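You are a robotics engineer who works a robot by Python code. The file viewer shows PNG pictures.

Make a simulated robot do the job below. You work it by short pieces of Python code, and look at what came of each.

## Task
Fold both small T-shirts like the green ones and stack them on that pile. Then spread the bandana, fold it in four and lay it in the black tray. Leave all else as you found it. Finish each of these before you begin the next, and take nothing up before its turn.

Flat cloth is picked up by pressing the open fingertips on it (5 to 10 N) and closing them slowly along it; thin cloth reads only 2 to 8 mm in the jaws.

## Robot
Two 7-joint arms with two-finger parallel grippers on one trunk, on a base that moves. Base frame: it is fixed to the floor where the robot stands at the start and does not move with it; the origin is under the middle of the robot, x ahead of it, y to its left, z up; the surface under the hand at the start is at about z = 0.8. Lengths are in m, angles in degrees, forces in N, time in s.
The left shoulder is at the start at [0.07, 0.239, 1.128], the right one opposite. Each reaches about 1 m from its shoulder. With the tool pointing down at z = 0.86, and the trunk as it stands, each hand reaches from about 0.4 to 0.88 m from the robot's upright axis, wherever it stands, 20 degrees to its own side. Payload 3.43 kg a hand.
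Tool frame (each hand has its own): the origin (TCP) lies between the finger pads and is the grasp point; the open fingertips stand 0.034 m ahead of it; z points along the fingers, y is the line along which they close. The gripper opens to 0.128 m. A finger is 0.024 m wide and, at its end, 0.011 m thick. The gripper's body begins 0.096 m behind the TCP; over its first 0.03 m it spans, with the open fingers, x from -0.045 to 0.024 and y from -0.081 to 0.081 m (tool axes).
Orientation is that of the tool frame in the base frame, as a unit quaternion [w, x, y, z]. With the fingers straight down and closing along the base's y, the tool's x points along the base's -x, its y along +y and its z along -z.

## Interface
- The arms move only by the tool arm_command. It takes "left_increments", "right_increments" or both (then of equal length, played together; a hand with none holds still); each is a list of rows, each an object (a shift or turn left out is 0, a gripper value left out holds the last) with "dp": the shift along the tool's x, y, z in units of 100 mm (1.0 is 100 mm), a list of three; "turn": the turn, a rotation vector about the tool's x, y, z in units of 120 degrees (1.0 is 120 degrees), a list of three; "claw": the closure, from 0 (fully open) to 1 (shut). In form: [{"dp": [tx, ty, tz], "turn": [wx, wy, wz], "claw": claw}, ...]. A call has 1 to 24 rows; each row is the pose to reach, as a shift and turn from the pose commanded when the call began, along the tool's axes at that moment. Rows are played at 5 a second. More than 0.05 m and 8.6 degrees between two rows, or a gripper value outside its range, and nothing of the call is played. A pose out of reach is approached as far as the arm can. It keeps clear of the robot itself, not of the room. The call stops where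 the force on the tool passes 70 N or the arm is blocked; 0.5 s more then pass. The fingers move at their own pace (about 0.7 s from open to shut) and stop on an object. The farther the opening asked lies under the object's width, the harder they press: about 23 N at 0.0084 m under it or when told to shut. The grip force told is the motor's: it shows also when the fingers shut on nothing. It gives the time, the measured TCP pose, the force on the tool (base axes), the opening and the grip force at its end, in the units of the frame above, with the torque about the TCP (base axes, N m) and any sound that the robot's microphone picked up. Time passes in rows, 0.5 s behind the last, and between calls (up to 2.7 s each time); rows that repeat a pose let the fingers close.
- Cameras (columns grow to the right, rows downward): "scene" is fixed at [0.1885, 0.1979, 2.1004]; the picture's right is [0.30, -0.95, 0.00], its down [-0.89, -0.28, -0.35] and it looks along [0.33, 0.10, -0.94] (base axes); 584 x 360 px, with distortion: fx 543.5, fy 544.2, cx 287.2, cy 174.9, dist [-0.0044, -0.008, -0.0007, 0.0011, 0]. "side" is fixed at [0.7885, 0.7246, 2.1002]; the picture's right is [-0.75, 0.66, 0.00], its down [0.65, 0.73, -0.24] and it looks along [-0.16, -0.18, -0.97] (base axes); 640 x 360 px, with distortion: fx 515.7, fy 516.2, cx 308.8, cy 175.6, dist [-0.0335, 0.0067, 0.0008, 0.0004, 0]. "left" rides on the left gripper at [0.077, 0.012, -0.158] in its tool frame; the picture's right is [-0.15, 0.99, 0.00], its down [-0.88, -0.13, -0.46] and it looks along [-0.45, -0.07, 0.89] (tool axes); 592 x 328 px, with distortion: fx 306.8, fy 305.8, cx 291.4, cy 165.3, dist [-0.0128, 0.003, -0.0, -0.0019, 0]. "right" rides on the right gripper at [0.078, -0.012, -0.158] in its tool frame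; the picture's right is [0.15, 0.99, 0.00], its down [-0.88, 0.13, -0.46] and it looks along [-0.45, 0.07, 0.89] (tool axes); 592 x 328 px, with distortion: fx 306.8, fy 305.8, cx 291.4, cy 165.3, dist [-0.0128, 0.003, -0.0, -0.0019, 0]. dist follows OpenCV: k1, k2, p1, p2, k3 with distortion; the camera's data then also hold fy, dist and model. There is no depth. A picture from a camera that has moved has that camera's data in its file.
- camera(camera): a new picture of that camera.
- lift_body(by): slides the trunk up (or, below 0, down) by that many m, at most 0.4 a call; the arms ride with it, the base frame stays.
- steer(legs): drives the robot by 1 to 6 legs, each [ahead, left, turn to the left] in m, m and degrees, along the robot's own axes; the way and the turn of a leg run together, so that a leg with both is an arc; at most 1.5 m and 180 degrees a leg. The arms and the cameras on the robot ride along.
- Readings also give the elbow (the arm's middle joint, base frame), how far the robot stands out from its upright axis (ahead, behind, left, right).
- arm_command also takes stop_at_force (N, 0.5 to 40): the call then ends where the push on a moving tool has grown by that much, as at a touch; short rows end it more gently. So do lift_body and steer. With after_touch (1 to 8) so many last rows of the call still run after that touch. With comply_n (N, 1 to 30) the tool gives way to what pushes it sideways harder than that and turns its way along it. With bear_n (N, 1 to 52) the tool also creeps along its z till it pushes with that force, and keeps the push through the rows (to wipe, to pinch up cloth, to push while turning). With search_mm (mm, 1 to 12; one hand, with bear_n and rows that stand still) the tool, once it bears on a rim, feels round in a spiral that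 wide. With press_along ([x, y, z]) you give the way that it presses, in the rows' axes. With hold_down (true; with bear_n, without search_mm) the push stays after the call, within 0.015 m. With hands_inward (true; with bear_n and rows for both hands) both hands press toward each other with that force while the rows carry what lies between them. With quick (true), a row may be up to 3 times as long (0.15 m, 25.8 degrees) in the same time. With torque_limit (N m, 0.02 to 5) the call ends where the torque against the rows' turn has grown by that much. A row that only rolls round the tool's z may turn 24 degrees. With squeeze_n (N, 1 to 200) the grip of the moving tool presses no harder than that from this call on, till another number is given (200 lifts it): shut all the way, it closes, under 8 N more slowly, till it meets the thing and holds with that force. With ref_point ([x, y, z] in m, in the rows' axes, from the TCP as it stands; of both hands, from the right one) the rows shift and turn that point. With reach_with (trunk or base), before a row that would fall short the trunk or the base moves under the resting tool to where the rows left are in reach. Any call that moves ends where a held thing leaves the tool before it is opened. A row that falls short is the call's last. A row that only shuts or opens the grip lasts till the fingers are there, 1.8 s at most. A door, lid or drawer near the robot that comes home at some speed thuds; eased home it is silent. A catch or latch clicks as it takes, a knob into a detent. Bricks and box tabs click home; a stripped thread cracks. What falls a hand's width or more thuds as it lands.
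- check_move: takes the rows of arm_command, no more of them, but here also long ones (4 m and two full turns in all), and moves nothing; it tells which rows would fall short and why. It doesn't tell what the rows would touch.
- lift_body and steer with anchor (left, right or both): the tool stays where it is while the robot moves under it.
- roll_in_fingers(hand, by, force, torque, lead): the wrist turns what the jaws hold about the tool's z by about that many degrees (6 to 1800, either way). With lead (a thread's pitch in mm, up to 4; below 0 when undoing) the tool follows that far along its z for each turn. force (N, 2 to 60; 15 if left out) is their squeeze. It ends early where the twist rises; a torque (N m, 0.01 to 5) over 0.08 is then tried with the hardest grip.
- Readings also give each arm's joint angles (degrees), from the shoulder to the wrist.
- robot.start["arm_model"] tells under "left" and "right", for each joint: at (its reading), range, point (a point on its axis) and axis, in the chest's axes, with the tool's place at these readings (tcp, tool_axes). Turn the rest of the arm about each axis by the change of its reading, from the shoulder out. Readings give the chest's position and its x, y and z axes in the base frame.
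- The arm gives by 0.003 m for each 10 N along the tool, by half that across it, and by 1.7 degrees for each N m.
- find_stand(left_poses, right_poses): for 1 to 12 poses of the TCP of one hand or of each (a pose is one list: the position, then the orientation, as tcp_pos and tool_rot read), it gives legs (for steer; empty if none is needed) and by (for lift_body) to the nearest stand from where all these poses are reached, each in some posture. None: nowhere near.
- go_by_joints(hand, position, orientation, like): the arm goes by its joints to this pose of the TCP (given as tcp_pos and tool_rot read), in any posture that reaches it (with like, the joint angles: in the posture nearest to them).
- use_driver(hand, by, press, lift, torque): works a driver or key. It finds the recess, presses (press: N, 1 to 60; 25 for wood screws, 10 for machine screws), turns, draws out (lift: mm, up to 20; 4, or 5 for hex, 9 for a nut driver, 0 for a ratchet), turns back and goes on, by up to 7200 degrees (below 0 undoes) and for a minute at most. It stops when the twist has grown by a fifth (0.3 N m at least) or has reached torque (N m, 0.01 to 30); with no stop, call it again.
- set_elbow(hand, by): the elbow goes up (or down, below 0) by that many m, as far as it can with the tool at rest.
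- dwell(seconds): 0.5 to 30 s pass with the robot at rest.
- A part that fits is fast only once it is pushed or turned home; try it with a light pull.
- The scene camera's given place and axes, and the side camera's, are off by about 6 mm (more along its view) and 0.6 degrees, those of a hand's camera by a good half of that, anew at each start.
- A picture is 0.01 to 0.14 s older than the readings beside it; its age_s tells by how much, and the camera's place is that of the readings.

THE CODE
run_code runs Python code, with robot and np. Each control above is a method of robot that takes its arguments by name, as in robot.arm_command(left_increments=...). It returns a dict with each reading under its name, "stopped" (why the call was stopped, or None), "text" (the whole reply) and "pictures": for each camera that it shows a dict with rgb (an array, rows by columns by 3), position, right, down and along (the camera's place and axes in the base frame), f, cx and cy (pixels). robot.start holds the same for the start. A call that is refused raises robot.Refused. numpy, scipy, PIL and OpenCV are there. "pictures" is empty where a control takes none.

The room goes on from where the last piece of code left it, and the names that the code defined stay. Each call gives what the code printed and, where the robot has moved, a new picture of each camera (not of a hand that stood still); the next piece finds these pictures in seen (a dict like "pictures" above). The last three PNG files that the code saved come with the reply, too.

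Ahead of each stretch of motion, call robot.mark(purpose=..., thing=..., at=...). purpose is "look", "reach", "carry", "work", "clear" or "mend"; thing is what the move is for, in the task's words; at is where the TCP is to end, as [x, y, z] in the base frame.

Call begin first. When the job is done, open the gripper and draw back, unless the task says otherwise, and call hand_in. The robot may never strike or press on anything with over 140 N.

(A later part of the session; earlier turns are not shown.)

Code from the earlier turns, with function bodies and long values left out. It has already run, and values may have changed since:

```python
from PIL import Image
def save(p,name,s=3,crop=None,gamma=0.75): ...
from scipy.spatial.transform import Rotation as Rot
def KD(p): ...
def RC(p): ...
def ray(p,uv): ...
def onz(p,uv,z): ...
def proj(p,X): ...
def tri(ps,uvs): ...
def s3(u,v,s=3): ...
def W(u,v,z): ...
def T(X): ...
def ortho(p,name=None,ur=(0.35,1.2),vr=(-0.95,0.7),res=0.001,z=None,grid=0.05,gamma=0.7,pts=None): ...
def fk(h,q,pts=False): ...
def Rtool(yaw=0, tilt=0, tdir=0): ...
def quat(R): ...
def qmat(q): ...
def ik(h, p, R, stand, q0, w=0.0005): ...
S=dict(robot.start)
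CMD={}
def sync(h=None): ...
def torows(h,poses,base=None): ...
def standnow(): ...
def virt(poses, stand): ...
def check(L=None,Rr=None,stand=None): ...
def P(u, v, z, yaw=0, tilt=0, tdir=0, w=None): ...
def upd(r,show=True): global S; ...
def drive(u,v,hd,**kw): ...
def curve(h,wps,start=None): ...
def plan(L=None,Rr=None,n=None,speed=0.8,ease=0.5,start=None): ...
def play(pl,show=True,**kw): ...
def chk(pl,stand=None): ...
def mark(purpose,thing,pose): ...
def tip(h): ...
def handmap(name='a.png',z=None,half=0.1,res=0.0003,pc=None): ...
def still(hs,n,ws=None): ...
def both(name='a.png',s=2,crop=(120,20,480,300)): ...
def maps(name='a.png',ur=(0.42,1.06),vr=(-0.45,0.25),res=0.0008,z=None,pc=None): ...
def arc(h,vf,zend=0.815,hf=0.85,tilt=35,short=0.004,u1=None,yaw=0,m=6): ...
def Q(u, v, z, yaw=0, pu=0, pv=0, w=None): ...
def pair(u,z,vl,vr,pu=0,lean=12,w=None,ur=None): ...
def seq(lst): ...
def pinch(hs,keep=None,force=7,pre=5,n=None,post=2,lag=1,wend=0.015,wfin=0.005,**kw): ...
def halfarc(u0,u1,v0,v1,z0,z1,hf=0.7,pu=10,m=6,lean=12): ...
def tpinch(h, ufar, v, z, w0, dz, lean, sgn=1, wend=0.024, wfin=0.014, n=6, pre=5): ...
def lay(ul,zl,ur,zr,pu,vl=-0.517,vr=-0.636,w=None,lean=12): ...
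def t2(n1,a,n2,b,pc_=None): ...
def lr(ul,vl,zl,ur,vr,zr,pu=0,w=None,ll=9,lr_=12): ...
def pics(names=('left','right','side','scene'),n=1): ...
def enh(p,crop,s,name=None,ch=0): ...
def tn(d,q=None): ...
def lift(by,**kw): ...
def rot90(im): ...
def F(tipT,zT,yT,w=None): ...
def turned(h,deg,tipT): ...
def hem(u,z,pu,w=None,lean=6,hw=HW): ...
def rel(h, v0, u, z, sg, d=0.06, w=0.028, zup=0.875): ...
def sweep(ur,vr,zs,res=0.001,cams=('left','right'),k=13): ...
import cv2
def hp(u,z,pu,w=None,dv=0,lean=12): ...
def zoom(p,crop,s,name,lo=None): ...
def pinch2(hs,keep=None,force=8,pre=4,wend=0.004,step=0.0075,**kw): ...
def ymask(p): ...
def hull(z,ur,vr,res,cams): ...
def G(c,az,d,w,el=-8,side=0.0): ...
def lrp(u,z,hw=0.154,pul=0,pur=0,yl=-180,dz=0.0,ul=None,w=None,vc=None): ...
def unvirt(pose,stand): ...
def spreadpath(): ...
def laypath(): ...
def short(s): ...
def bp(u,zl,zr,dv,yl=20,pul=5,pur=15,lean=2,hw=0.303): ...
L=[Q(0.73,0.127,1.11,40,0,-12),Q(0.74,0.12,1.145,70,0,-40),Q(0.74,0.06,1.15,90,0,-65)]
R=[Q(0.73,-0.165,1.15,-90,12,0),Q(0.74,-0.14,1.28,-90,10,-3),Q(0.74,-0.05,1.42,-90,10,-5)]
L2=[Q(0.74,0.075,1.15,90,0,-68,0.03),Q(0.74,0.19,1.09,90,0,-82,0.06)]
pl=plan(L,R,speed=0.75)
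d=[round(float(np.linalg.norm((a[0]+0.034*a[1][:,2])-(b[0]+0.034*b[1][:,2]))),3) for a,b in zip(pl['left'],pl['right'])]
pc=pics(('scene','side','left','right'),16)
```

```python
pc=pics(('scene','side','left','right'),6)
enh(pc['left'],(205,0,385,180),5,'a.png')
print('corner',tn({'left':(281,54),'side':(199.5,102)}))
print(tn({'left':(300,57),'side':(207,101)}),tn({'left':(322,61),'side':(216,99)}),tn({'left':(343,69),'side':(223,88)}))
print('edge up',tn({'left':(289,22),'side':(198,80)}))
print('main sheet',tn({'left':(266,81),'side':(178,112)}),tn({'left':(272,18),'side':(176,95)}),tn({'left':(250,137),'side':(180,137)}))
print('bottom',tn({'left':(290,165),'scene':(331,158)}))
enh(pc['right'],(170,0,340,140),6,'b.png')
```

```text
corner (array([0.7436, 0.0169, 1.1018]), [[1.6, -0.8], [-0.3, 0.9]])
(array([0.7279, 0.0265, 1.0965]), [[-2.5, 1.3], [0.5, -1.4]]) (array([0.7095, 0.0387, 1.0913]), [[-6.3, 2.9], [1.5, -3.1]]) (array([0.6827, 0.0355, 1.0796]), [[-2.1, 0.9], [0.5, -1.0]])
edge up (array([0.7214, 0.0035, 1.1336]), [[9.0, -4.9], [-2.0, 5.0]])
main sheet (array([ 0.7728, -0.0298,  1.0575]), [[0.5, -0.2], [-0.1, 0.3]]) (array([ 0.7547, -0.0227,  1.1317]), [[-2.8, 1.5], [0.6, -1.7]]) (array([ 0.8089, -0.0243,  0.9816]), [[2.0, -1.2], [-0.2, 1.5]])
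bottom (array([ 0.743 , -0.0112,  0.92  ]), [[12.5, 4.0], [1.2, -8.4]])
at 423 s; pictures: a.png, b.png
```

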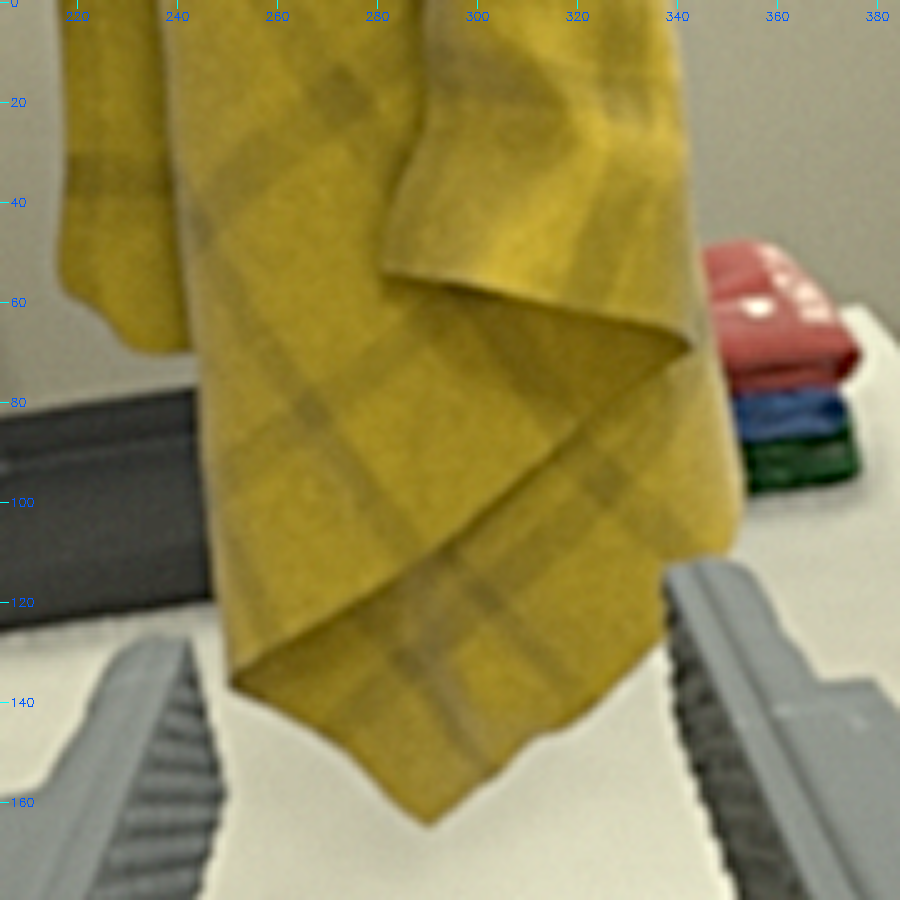

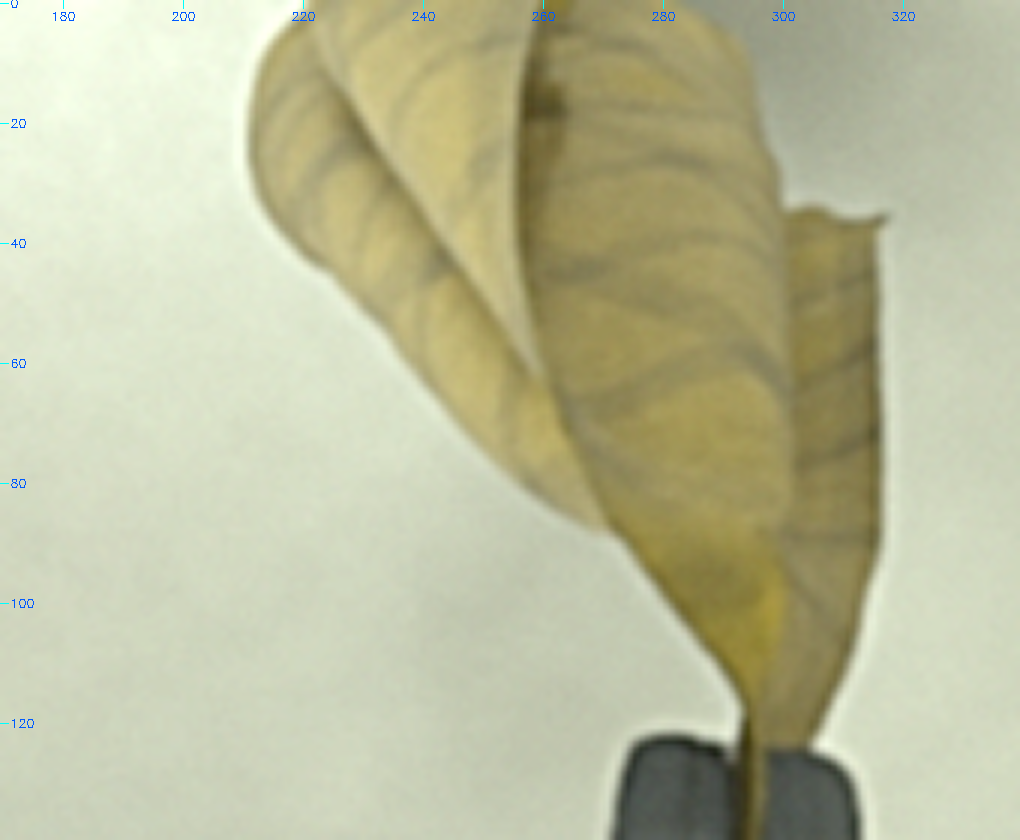

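```python
sync()
c=(0.679,-0.019,1.11)
R=[turned('right',65,tuple(tip('right')))]
L=[G((0.72,0.06,1.11),255,-0.05,0.04),G(c,245,-0.06,0.034)]
pl=plan(L,R,speed=0.6);print(chk(pl))
mark('mend','bandana: take the left corner by its flat edge',G(c,245,0.025,0.034))
if 'every row' in chk(pl): r=play(pl)
```

```text
N=14 every row is in reach
t=426.6 stop=None
  left tip=[0.7033 0.0335 1.1189] F=[ 2.2 -1.3 -2.6] open=0.0350 g=0.1
  right tip=[ 0.7393 -0.0501  1.4209] F=[-0.4  1.3 -0.4] open=0.0017 g=23.3
at 427 s; pictures: scene, right, left, side
```

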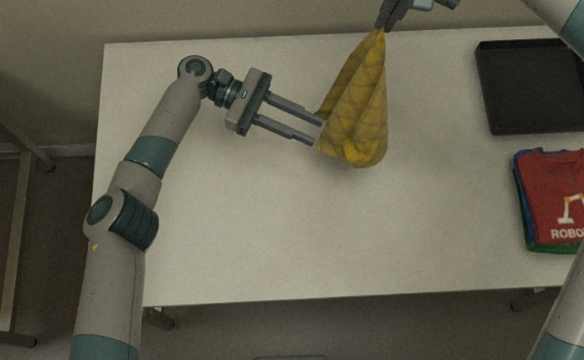

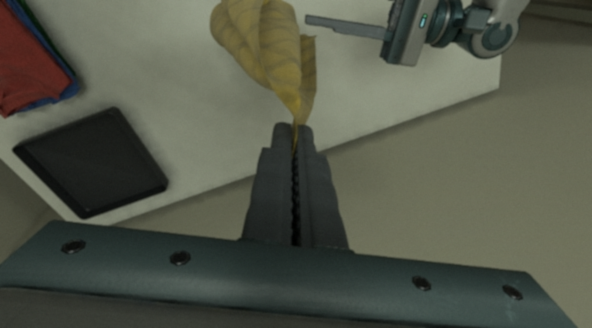

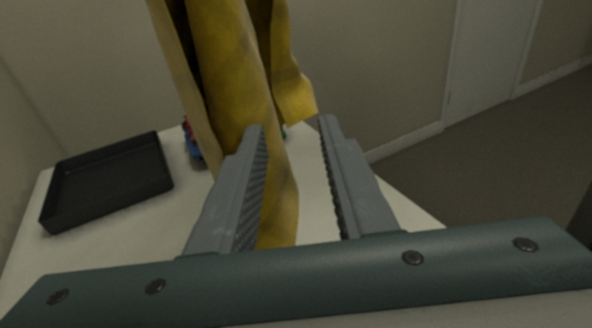

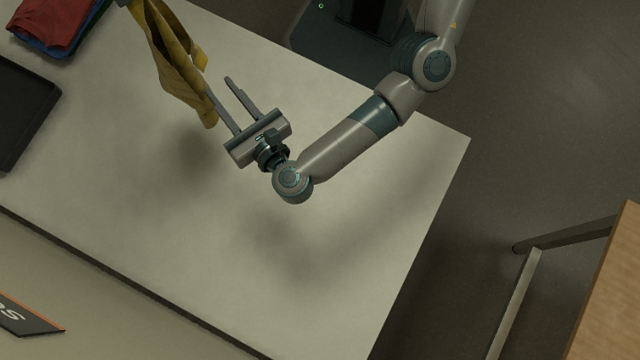

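```python
pc=pics(('scene','side','left','right'),8)
enh(pc['left'],(170,0,420,220),4.5,'a.png')
enh(pc['side'],(130,20,270,150),8,'b.png')
enh(pc['scene'],(290,60,410,190),8,'c.png')
```

```text
at 428 s; pictures: a.png, b.png, c.png
```

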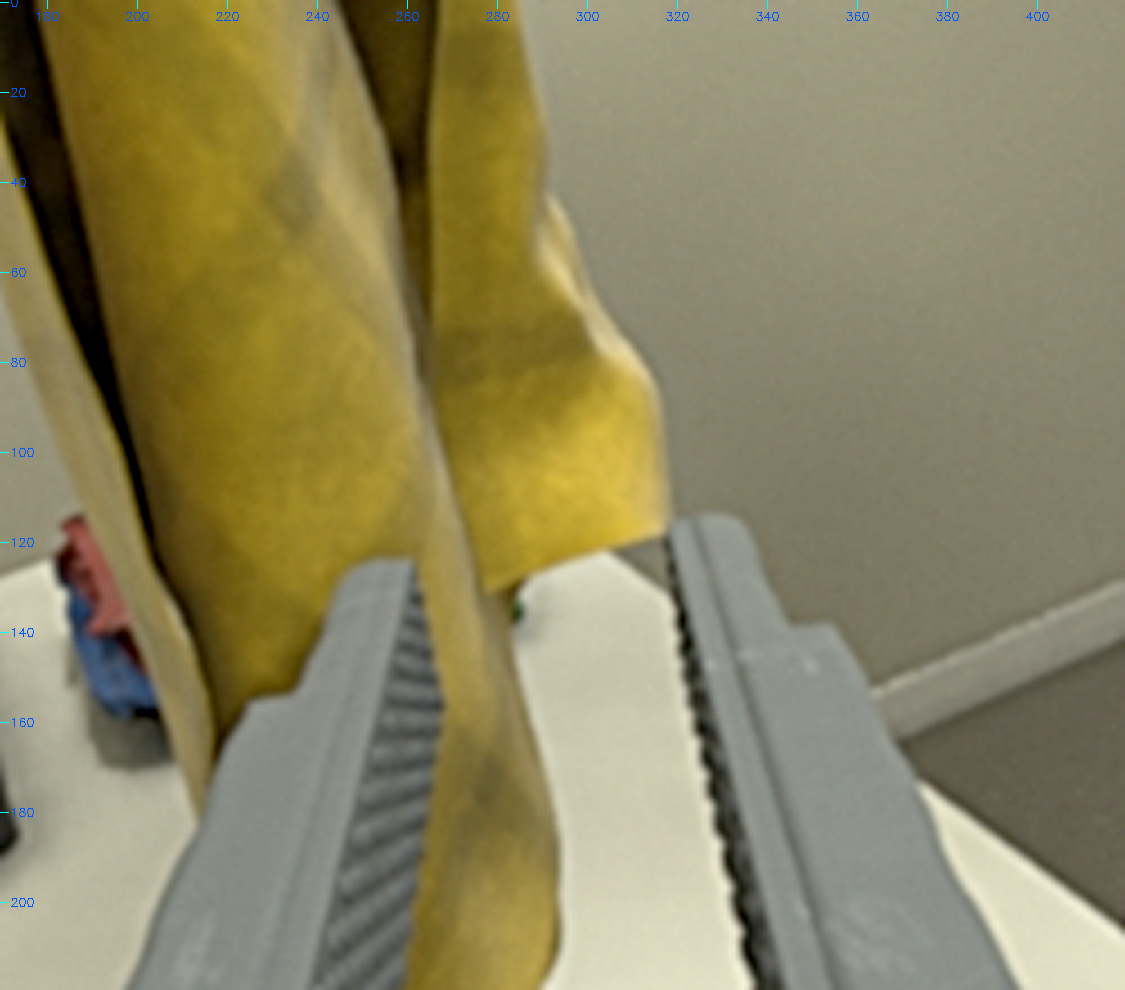

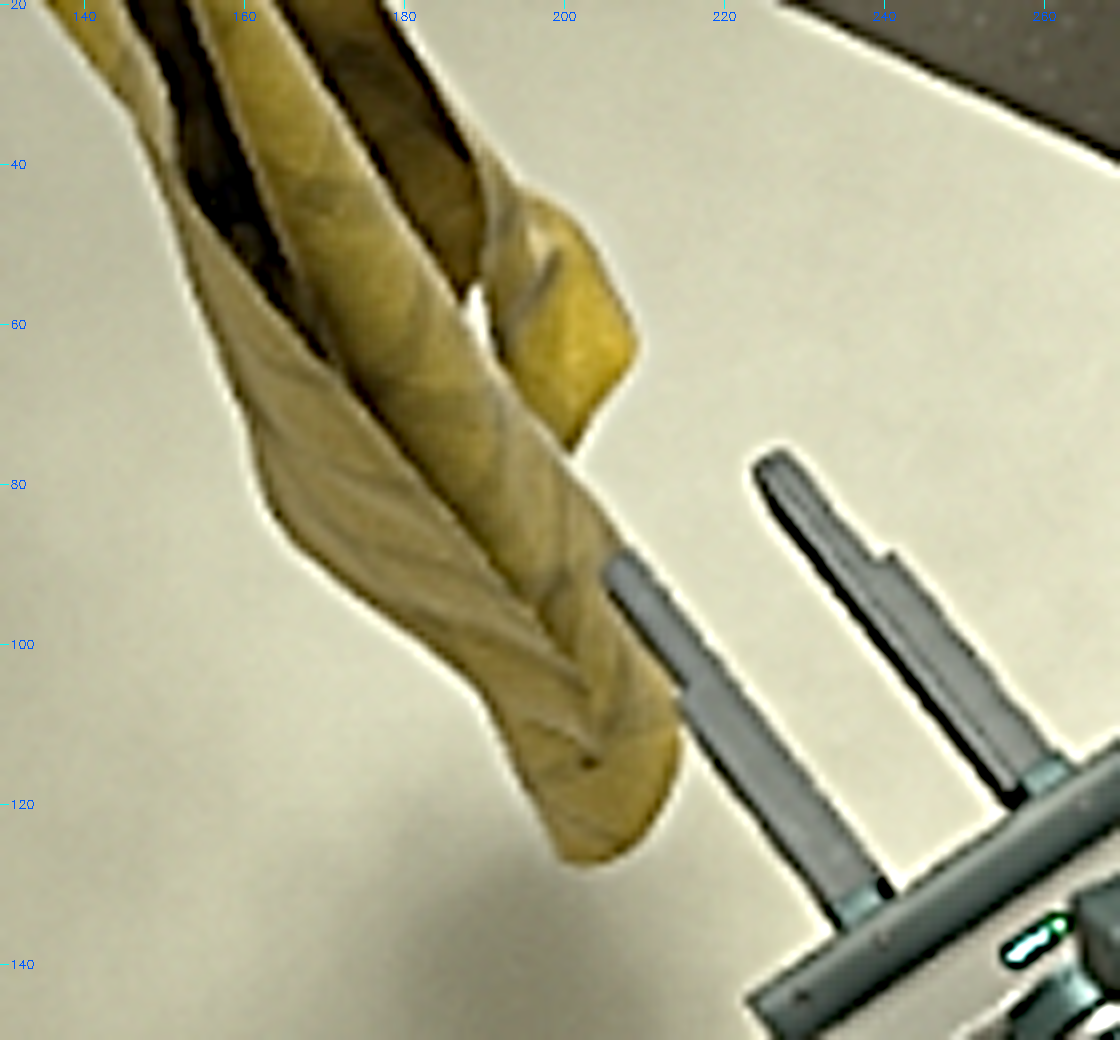

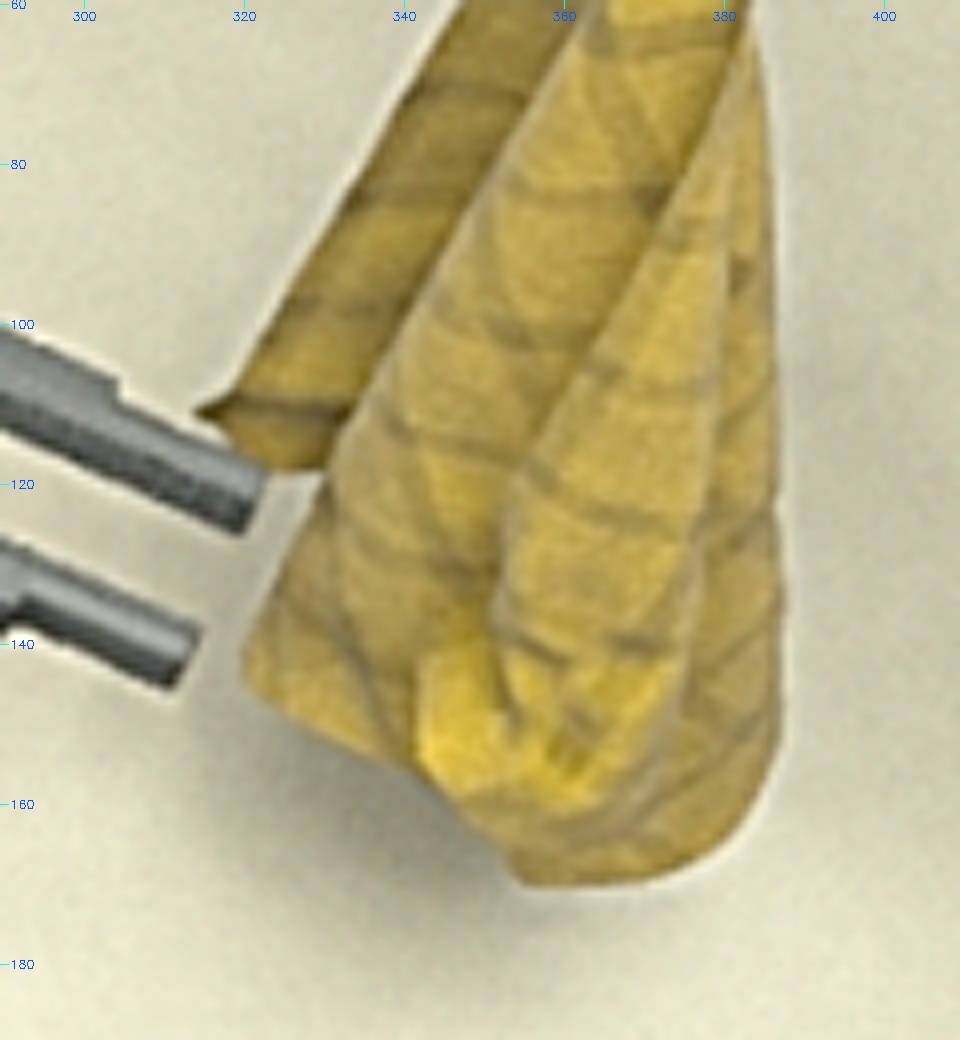

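```python
print('corner',tn({'scene':(341.5,141),'side':(200.5,77)}),tn({'scene':(341.5,141),'left':(272,134)}))
print('edge',tn({'scene':(342,154),'side':(205,68)}),tn({'scene':(342,153),'left':(297,124)}),tn({'scene':(348,160),'left':(318,117),'side':(209,62)}))
print('vertical edge',tn({'scene':(351,137),'side':(191,61)}),tn({'scene':(351,137),'left':(265,80)}))
print('D',tn({'scene':(314,111),'side':(203,115)}))
h=hull(1.11,(0.60,0.84),(-0.14,0.10),0.0004,('scene','side','left'))
hh=(np.dstack(h)*255).astype(np.uint8).copy()
for k,u in enumerate(np.arange(0.84,0.60,-0.02)): cv2.line(hh,(0,k*50),(600,k*50),(128,128,128),1);cv2.putText(hh,'%.2f'%u,(0,k*50+12),0,0.4,(255,128,0))
for k,v in enumerate(np.arange(0.10,-0.14,-0.02)): cv2.line(hh,(k*50,0),(k*50,600),(128,128,128),1);cv2.putText(hh,'%.2f'%v,(k*50+2,590),0,0.4,(255,128,0))
ims=[cv2.resize(ortho(pc[n],ur=(0.60,0.84),vr=(-0.14,0.10),res=0.0004,z=1.11),(hh.shape[1],hh.shape[0])) for n in('scene','side')]
Image.fromarray(np.hstack(ims+[hh])).save('a.png')
```

```text
corner (array([ 0.6892, -0.0136,  1.0918]), [[0.6, -0.3], [0.6, 0.1]]) (array([ 0.6931, -0.0152,  1.0951]), [[1.4, -2.8], [7.1, 2.0]])
edge (array([ 0.6643, -0.0155,  1.0861]), [[1.8, -0.9], [1.9, 0.4]]) (array([ 0.6677, -0.0151,  1.0951]), [[1.9, -3.3], [8.3, 2.5]]) (array([ 0.6492, -0.0207,  1.0925]), [[-0.7, -1.4], [2.5, 3.2], [-1.2, -1.7]])
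vertical edge (array([ 0.6796, -0.0296,  1.1333]), [[1.7, -0.9], [1.8, 0.4]]) (array([ 0.684 , -0.0293,  1.136 ]), [[1.5, -3.5], [8.8, 2.6]])
D (array([0.7599, 0.0365, 1.0924]), [[1.0, -0.6], [1.1, 0.2]])
at 428 s; pictures: a.png
```

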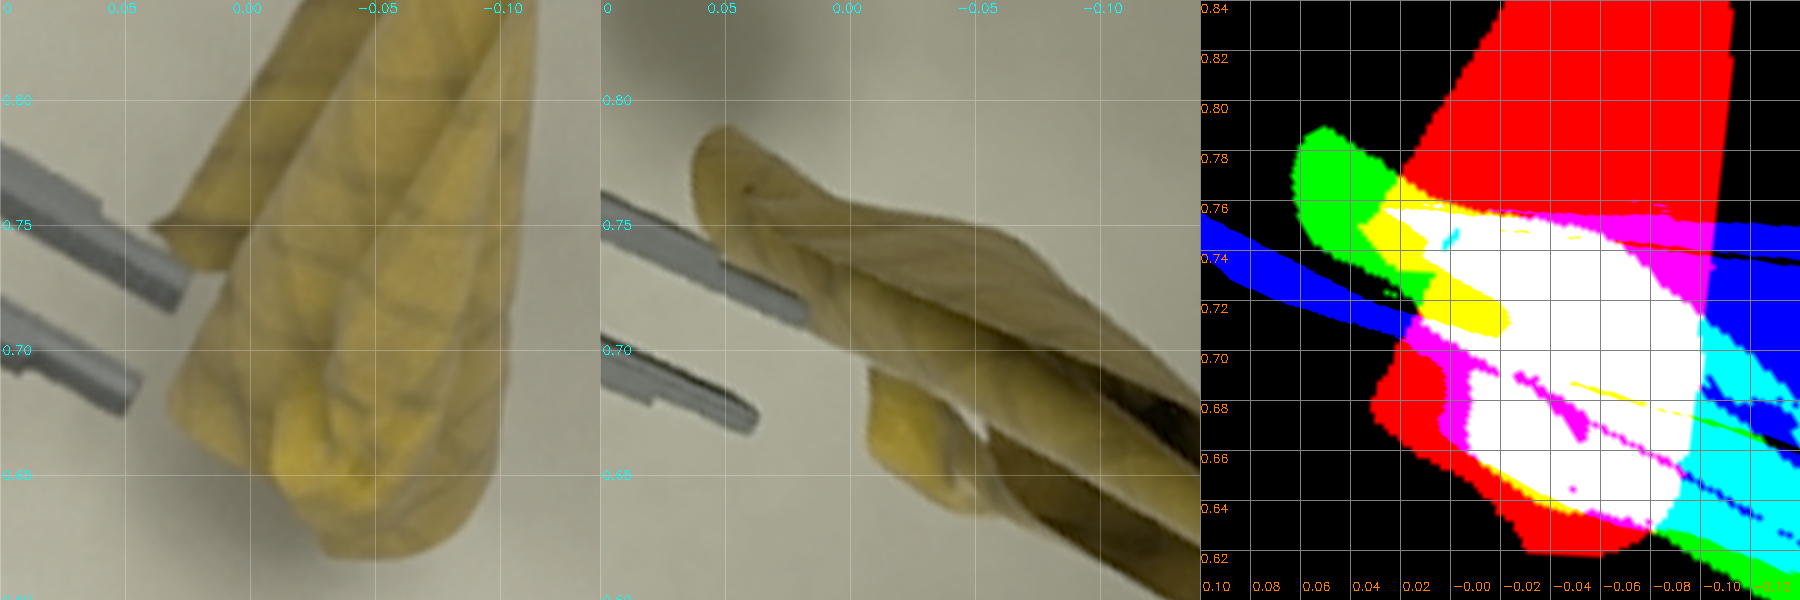

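```python
sync('left')
c=(0.763,0.034,1.104)
L=[G((0.722,0.072,1.122),252,0,0.034),G(c,268,-0.05,0.032,el=-12)]
print(short(check([Q(0.80,0.26,1.25,90,0,0)],[turned('right',60,(0.76,-0.07,1.36)),Q(0.80,-0.08,1.25,90,0,70)],None)),S['right_joint angles'])
pl=plan(L,None,speed=0.6);print(chk(pl))
mark('mend','bandana: take a neighbouring corner by its flat edge',G(c,268,0.025,0.032,el=-12))
if 'every row' in chk(pl): r=play(pl)
pc=pics(('scene','side','left'),8)
enh(pc['left'],(190,0,400,220),5,'a.png')
enh(pc['side'],(150,50,270,160),8,'b.png')
enh(pc['scene'],(280,70,370,150),10,'c.png')
```

```text
REF give rows for one hand, or as many for the one as for the other [121.1, 27.0, -98.2, 74.4, -67.0, 92.6, -106.4]
N=6 every row is in reach
t=430.3 stop=None
  left tip=[0.765  0.0835 1.1138] F=[ 1.9 -0.7 -1.9] open=0.0319 g=0.0
  right tip=[ 0.7389 -0.0498  1.4206] F=[-0.1  0.9 -0.1] open=0.0017 g=23.6
at 431 s; pictures: scene, left, side, a.png, b.png, c.png
```

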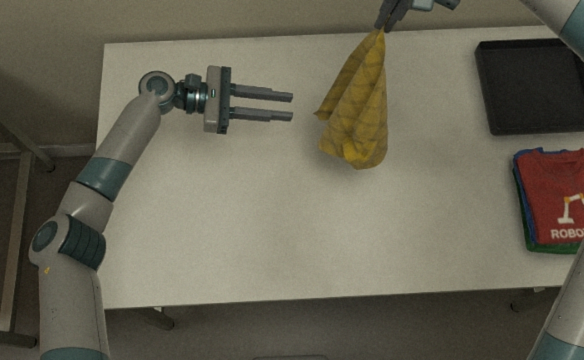

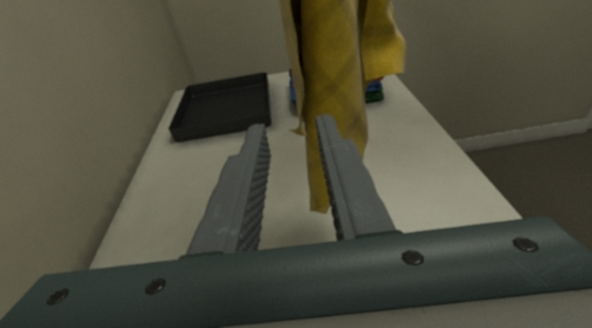

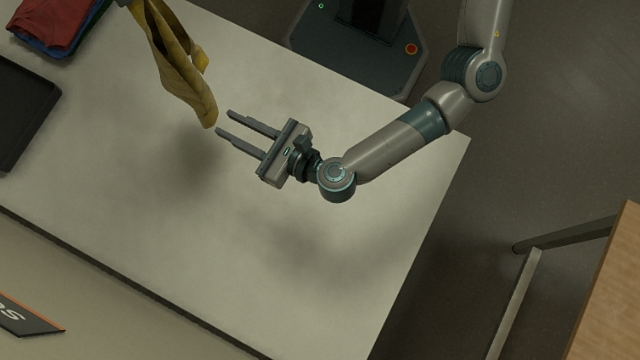

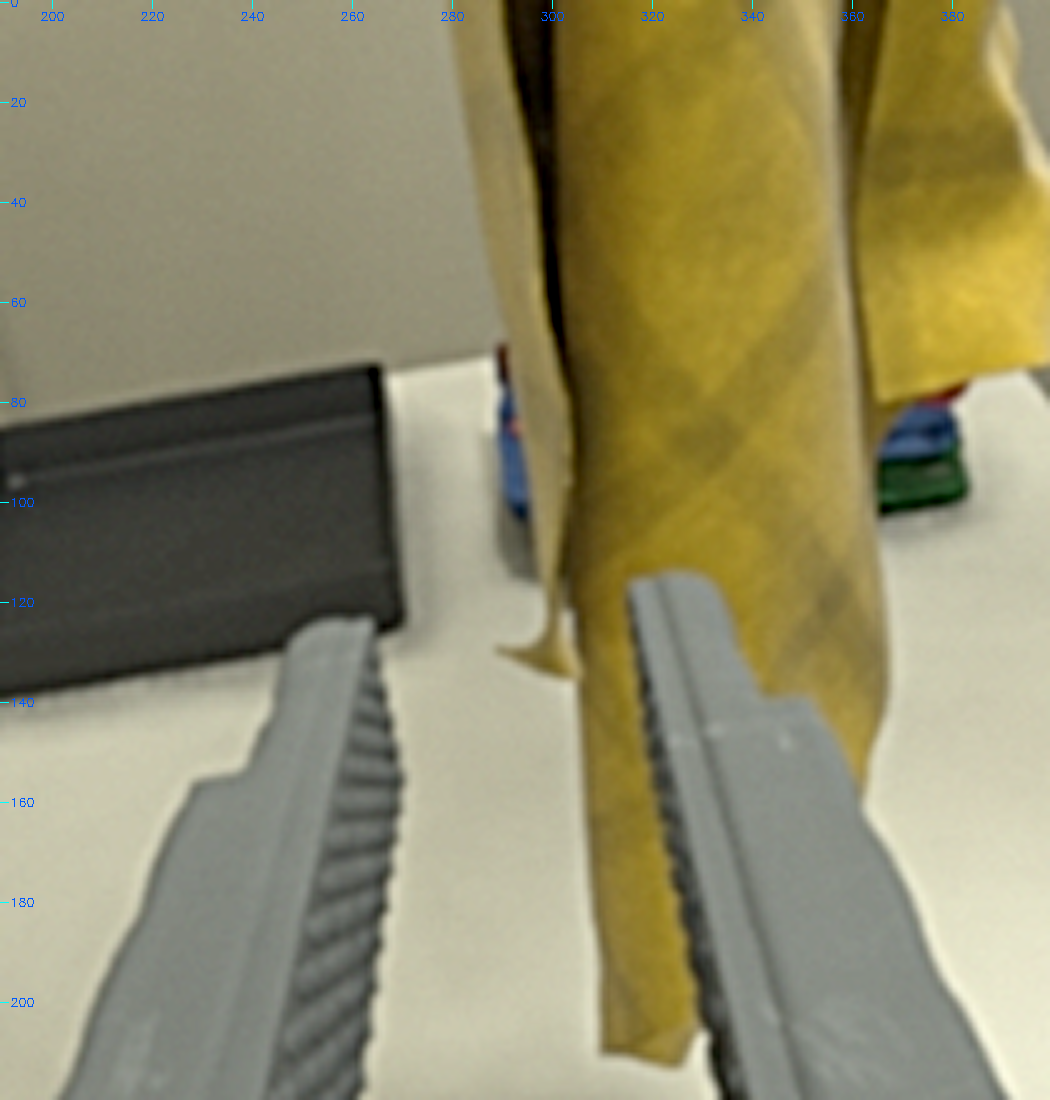

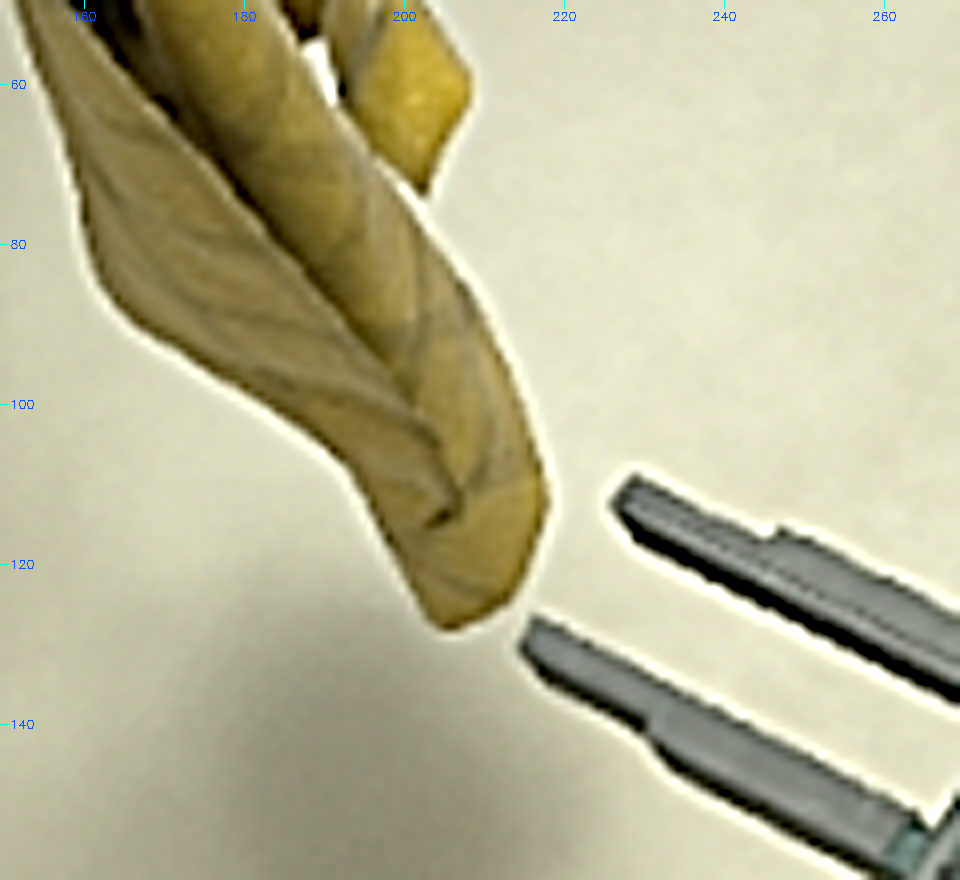

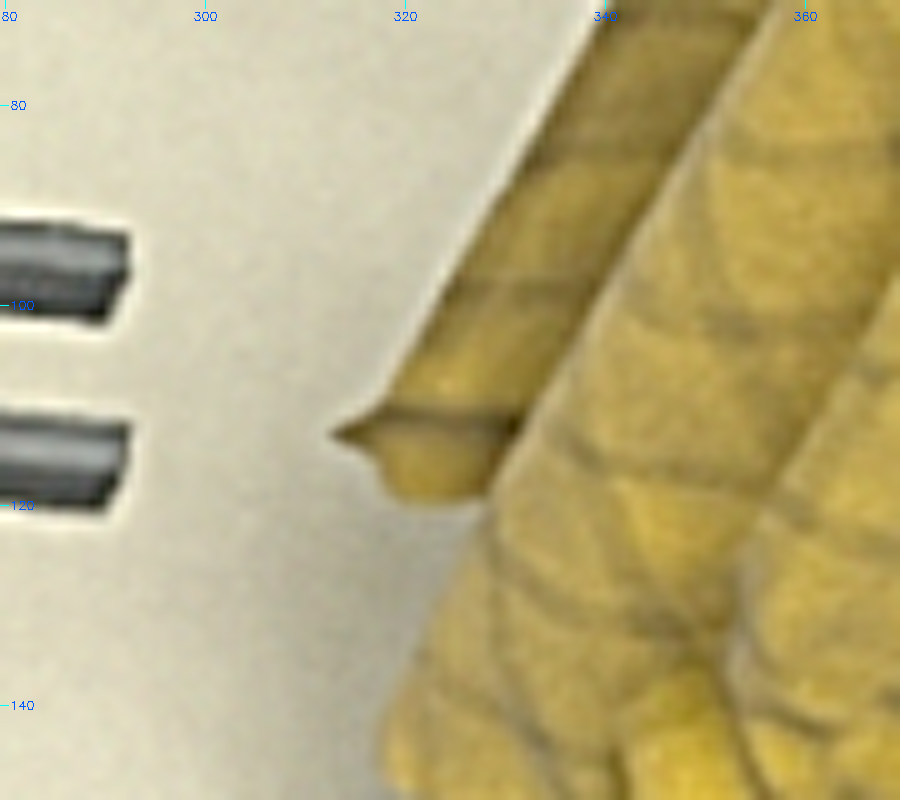

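```python
print('tip',tn({'left':(289,130),'scene':(312.5,113)}),tn({'left':(289,130),'side':(202.5,115)}))
print('edge',tn({'left':(304,92),'scene':(324,98)}),tn({'left':(304,135),'scene':(320,119)}))
print(S['right_joint angles'],S['left_joint angles'])
for st in [(0.039,0.10,0,1.3975),(0.10,0.10,0,1.3975)]:
  for nm,RR in [('spread',[Q(0.72,-0.06,1.38,15,10,15),Q(0.66,-0.08,1.30,60,0,45),Q(0.55,-0.075,1.22,90,0,70)]),]:
    R2=[Q(0.42,-0.075,1.13,90,-10,70),Q(0.55,-0.075,1.05,90,-10,70),Q(0.70,-0.075,0.90,90,-20,60),Q(0.77,-0.075,0.815,90,-25,45)]
    L2=[G((0.763,0.01,1.10),268,0,0.0,el=-12),Q(0.70,0.15,1.13,90,0,-55),Q(0.55,0.275,1.22,90,0,-15),Q(0.42,0.275,1.13,90,-20,-5),Q(0.55,0.275,1.05,90,-20,-5),Q(0.70,0.275,0.90,90,-20,-5),Q(0.77,0.275,0.815,90,-25,-5)]
    print(st,short(check(None,RR+R2,st)),'\n',short(check(L2,None,st)))
```

```text
tip (array([0.7606, 0.0405, 1.0909]), [[5.8, 2.3], [0.5, -2.5]]) (array([0.763 , 0.0332, 1.0905]), [[2.4, -1.4], [-0.3, 1.1]])
edge (array([0.7579, 0.0229, 1.1241]), [[-13.3, -6.1], [-1.4, 5.8]]) (array([0.7509, 0.0252, 1.075 ]), [[2.5, 1.1], [0.3, -1.1]])
[121.1, 27.1, -98.2, 74.5, -67.0, 92.6, -106.4] [56.8, 22.8, -55.9, 60.4, 130.8, -64.9, 95.8]
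(0.039, 0.1, 0, 1.3975) right hand would fall short: row 2, 3, 4, 5, 6, 7 (row 2: joint 6, 7 at its end (1 is at the shoulder); short by 0.029 m and 13.0 degrees; the last po 
 left hand would fall short: row 7 (row 7: the arm is stretched; short by 0.07 m and 4.0 degrees; no clear posture reaches the last pose from here; it 
(0.1, 0.1, 0, 1.3975) right hand would fall short: row 2, 3, 4, 5, 6, 7 (row 2: joint 6, 7 at its end (1 is at the shoulder); short by 0.008 m and 4.0 degrees; the last pos 
 left hand would fall short: row 7 (row 7: the arm is stretched; short by 0.019 m and 1.0 degrees; the last pose is in reach with the trunk moved by -0
at 431 s; pictures: scene, side
```

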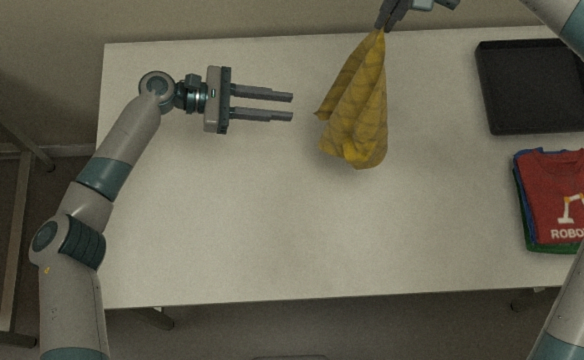

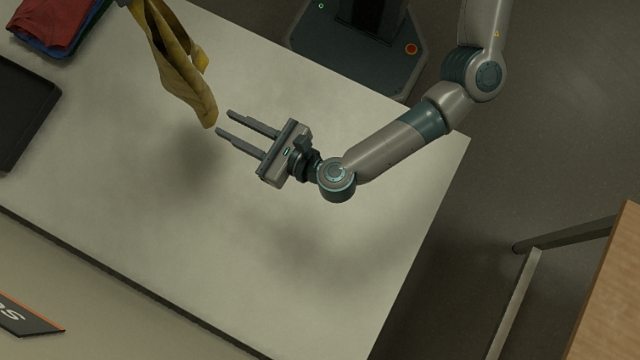

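```python
am=robot.start['arm_model']['right']
print(am.keys() if isinstance(am,dict) else len(am))
try: print([j['range'] for j in am['joints']])
except Exception as e: print(am)
st=(0.039,0.10,0,1.3975)
def Rr(tipT,az,el,roll,w=None):
    # fingers toward az/el; roll 0: camera above, 180: camera below, by the camera going round over the robot's side
    a=np.radians(az);e=np.radians(el);z=np.array([np.cos(a)*np.cos(e),np.sin(a)*np.cos(e),np.sin(e)]);y=np.array([np.sin(a),-np.cos(a),0])
    y=Rot.from_rotvec(-z*np.radians(roll)).apply(y)
    return F(tipT,z,y,w)
print(np.round(T(Rr((0,0,0),90,0,90)[1][:,0]),2),np.round(T(CMD['right'][1][:,0]),2))
for az,el in [(90,-10),(70,-10),(60,-20),(45,-20),(90,-30),(70,-35)]:
    RR=[Rr((0.73,-0.06,1.36),az,-45,75),Rr((0.70,-0.07,1.29),az,el,100),Rr((0.66,-0.075,1.24),az,el,140),Rr((0.62,-0.075,1.22),az,el,180),Rr((0.42,-0.075,1.13),az,el,180),Rr((0.6,-0.075,1.0),az,el,180),Rr((0.77,-0.075,0.83),az,-45,180)]
    print(az,el,short(check(None,RR,st)))
```

```text
dict_keys(['at', 'range', 'point', 'axis', 'slides', 'tcp', 'tool_axes'])
{'at': [94.21, -1.37, -84.63, 65.8, -88.43, 96.44, -112.48], 'range': [[-66.0, 170.0], [-23.0, 147.0], [-147.0, 147.0], [2.0, 144.0], [-164.0, 164.0], [-115.0, 115.0], [-172.0, 172.0]], 'point': [[0.0657, -0.166, 0.0002], [0.0657, -0.2421, 0.0], [0.1938, -0.239, 0.01], [0.4917, -0.1994, 0.0362], [0.5628, -0.1132, 0.0498], [0.6498, 0.0968, 0.0767], [0.6502, 0.0969, 0.0217]], 'axis': [[0.0, -1.0, -0.0024], [0.0771, 0.0024, -0.997], [0.9967, 0.0238, 0.0772], [-0.0745, -0.0959, 0.9926], [0.3803, 0.9174, 0.1172], [-0.9235, 0.3835, -0.0046], [0.0063, 0.003, -1.0]], 'slides': [False, False, False, False, False, False, False], 'tcp': [0.6513, 0.0975, -0.1593], 'tool_axes': [[-1.0, 0.0013, -0.0063], [0.0013,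 1.0, 0.003], [0.0063, 0.003, -1.0]]}
[-1.  0.  0.] [-0.9   0.44 -0.08]
90 -10 right hand would fall short: row 3, 4, 5, 6, 7 (row 3: joint 6, 7 at its end (1 is at the shoulder); short by 0.027 m and 18.0 degrees; another postur
70 -10 right hand would fall short: row 3, 4, 5, 6, 7 (row 3: joint 7 at its end (1 is at the shoulder); short by 0.011 m and 7.0 degrees; another posture of
60 -20 right hand would fall short: row 4, 5 (row 4: joint 7 at its end (1 is at the shoulder); short by 0.031 m and 29.0 degrees; another posture of the arm
45 -20 right hand would fall short: row 5, 6 (row 5: joint 4, 5 at its end (1 is at the shoulder); short by 0.15 m and 0.0 degrees; another posture of the ar
90 -30 right hand would fall short: row 3, 4, 5, 6, 7 (row 3: joint 6, 7 at its end (1 is at the shoulder); short by 0.019 m and 12.0 degrees; another postur
70 -35 right hand would fall short: row 4, 5, 6, 7 (row 4: joint 7 at its end (1 is at the shoulder); short by 0.035 m and 32.0 degrees; another posture of t
at 431 s; pictures: scene, side
```

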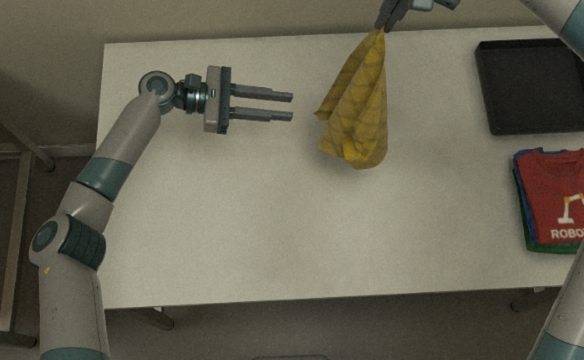

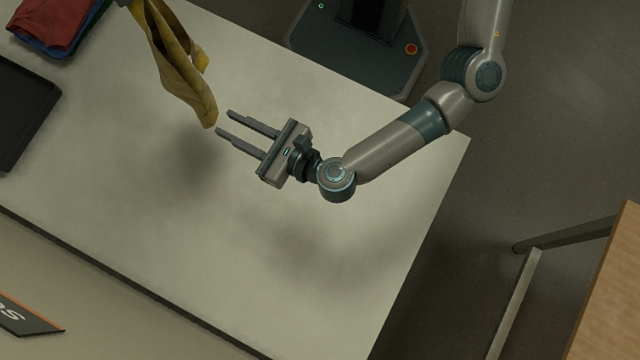

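```python
c=(0.7555,0.031,1.102)
L=[G(c,268,-0.018,0.032,el=-14),G(c,268,0.024,0.032,el=-14)]
pl=plan(L,None,n=5);print(chk(pl))
mark('mend','bandana: take a neighbouring corner by its flat edge',L[-1])
if 'every row' in chk(pl): r=play(pl)
pc=pics(('scene','left'),6)
enh(pc['left'],(210,30,390,240),5,'a.png')
enh(pc['scene'],(280,70,370,150),10,'c.png')
```

```text
N=5 every row is in reach
t=432.0 stop=None
  left tip=[0.7546 0.0087 1.0952] F=[ 2.3 -1.6 -1.6] open=0.0319 g=0.1
  right tip=[ 0.739  -0.0502  1.4205] F=[ 0.3  0.8 -0.2] open=0.0017 g=22.9
at 433 s; pictures: scene, left, side, a.png, c.png
```

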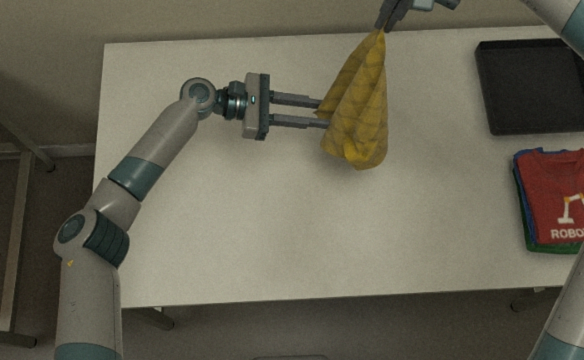

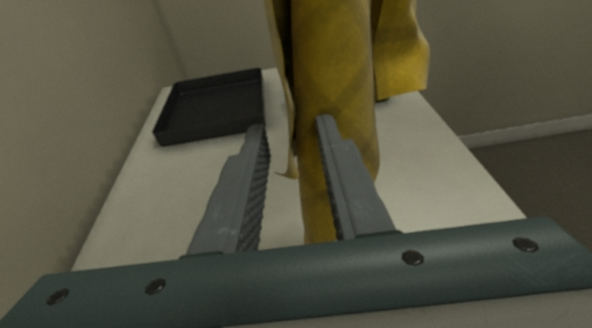

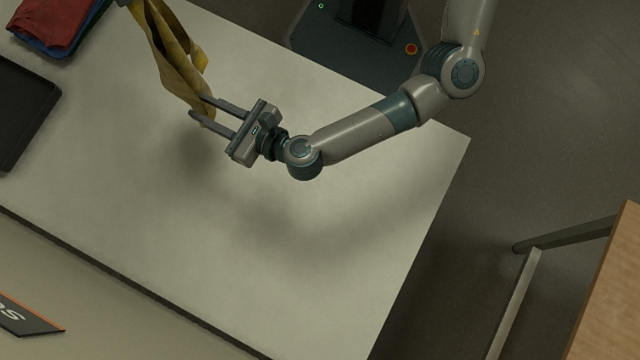

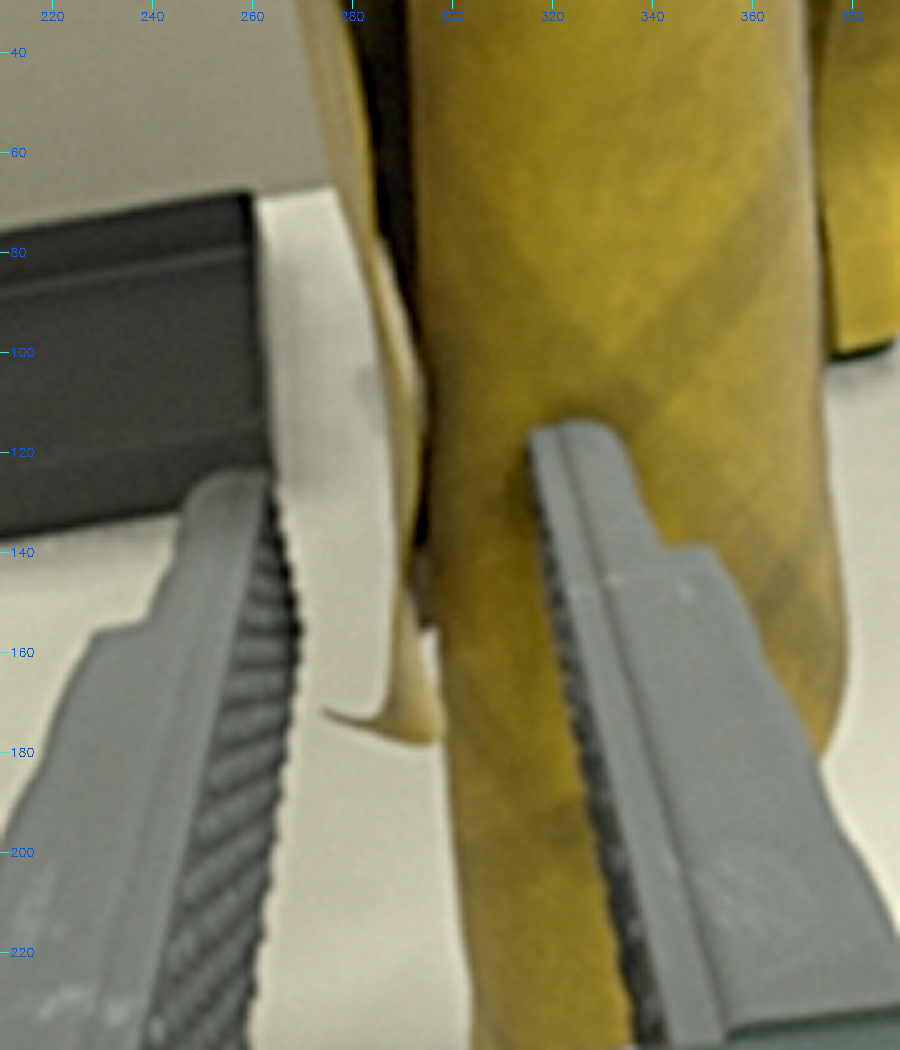

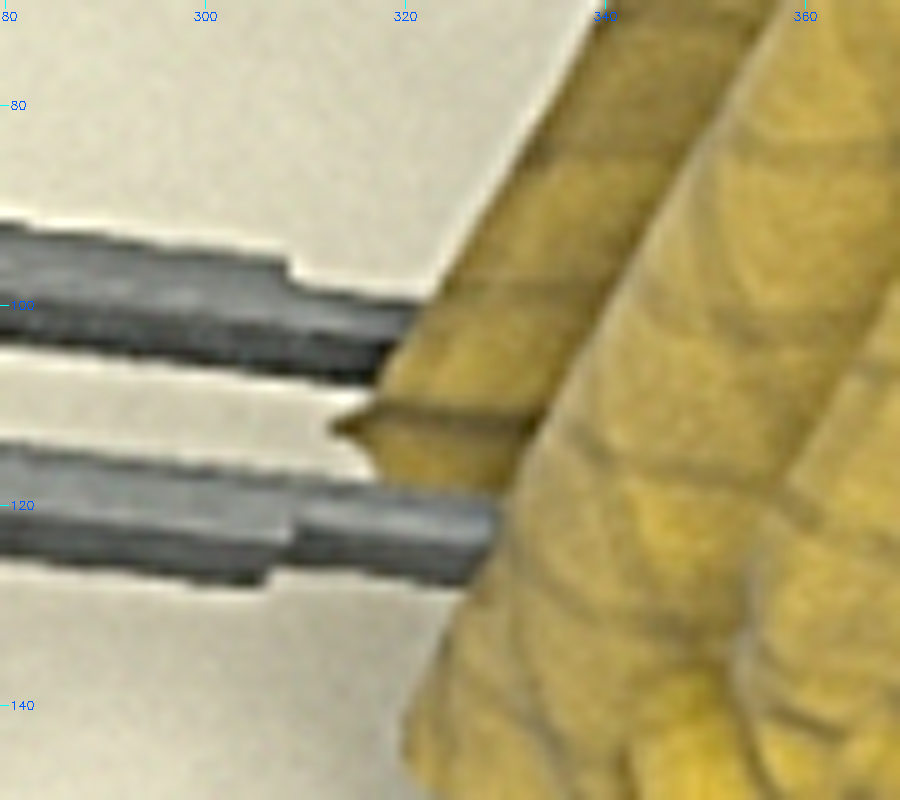

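```python
rows=[G(c,268,0.021,0.02,el=-14),G(c,268,0.021,0.0,el=-14),G(c,268,0.021,0.0,el=-14)]
r=play({'left':rows})
pc=pics(('left',),3)
enh(pc['left'],(210,30,390,240),4,'a.png')
def tipof(p): return T(p[0]+0.034*p[1][:,2])
VB=0.08
def sp(u,z,el=-30,roll=105,pul=0,az=85,hw=0.16,lean=-5,dzr=0.008,dur=0.0): return Q(u,VB+hw,z,90,pul,lean),Rr((u+dur,VB-hw,z+dzr),az,el,roll)
L=[Q(0.745,0.08,1.12,90,0,-62),Q(0.68,0.18,1.17,90,0,-35),sp(0.57,1.22)[0]]
R=[Rr((0.73,-0.06,1.385),85,-70,75),Rr((0.67,-0.075,1.31),85,-50,92),sp(0.57,1.22)[1]]
pl=plan(L,R,speed=0.7);print(chk(pl));print([round(float(np.linalg.norm(tipof(a)-tipof(b))),3) for a,b in zip(pl['left'],pl['right'])])
LAY=[sp(0.45,1.20,pul=-8),sp(0.395,1.16,pul=-12),sp(0.395,1.125,pul=-12),sp(0.47,1.10,pul=-14),sp(0.60,0.98,pul=-14,el=-35,roll=100),sp(0.71,0.86,pul=-12,el=-42,roll=95),sp(0.76,0.812,pul=-10,el=-45,roll=90,dur=0.01,dzr=0.003)]
L2,R2=seq(LAY)
for st in [(0.039,0.10,0,1.3975),(0.039,0.10,0,1.32),(0.0,0.10,0,1.30),(0.07,0.10,0,1.36)]: print(st,short(check(L+L2,R+R2,st)))
```

```text
t=433.3 stop=None
  left tip=[0.7543 0.0115 1.0961] F=[ 2.  -1.  -2.1] open=0.0017 g=23.0
  right tip=[ 0.7389 -0.05    1.4206] F=[ 0.1  1.1 -0.4] open=0.0017 g=22.4
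N=14 every row is in reach
[0.325, 0.317, 0.307, 0.297, 0.291, 0.288, 0.289, 0.291, 0.295, 0.301, 0.308, 0.315, 0.318, 0.32]
(0.039, 0.1, 0, 1.3975) right hand would fall short: row 9, 10 (row 9: joint 7 at its end (1 is at the shoulder); short by 0.045 m and 2.0 degrees; another posture of the arm
(0.039, 0.1, 0, 1.32) right hand would fall short: row 10 (row 10: joint 7 at its end (1 is at the shoulder); short by 0.018 m and 1.0 degrees; another posture of the arm r
(0.0, 0.1, 0, 1.3) right hand would fall short: row 10 (row 10: joint 7 at its end (1 is at the shoulder); short by 0.049 m and 4.0 degrees; another posture of the arm r
(0.07, 0.1, 0, 1.36) right hand would fall short: row 5, 6, 10 (row 5: joint 4 at its end (1 is at the shoulder); short by 0.028 m and 0.0 degrees; another posture of the
at 434 s; pictures: scene, left, side, a.png
```

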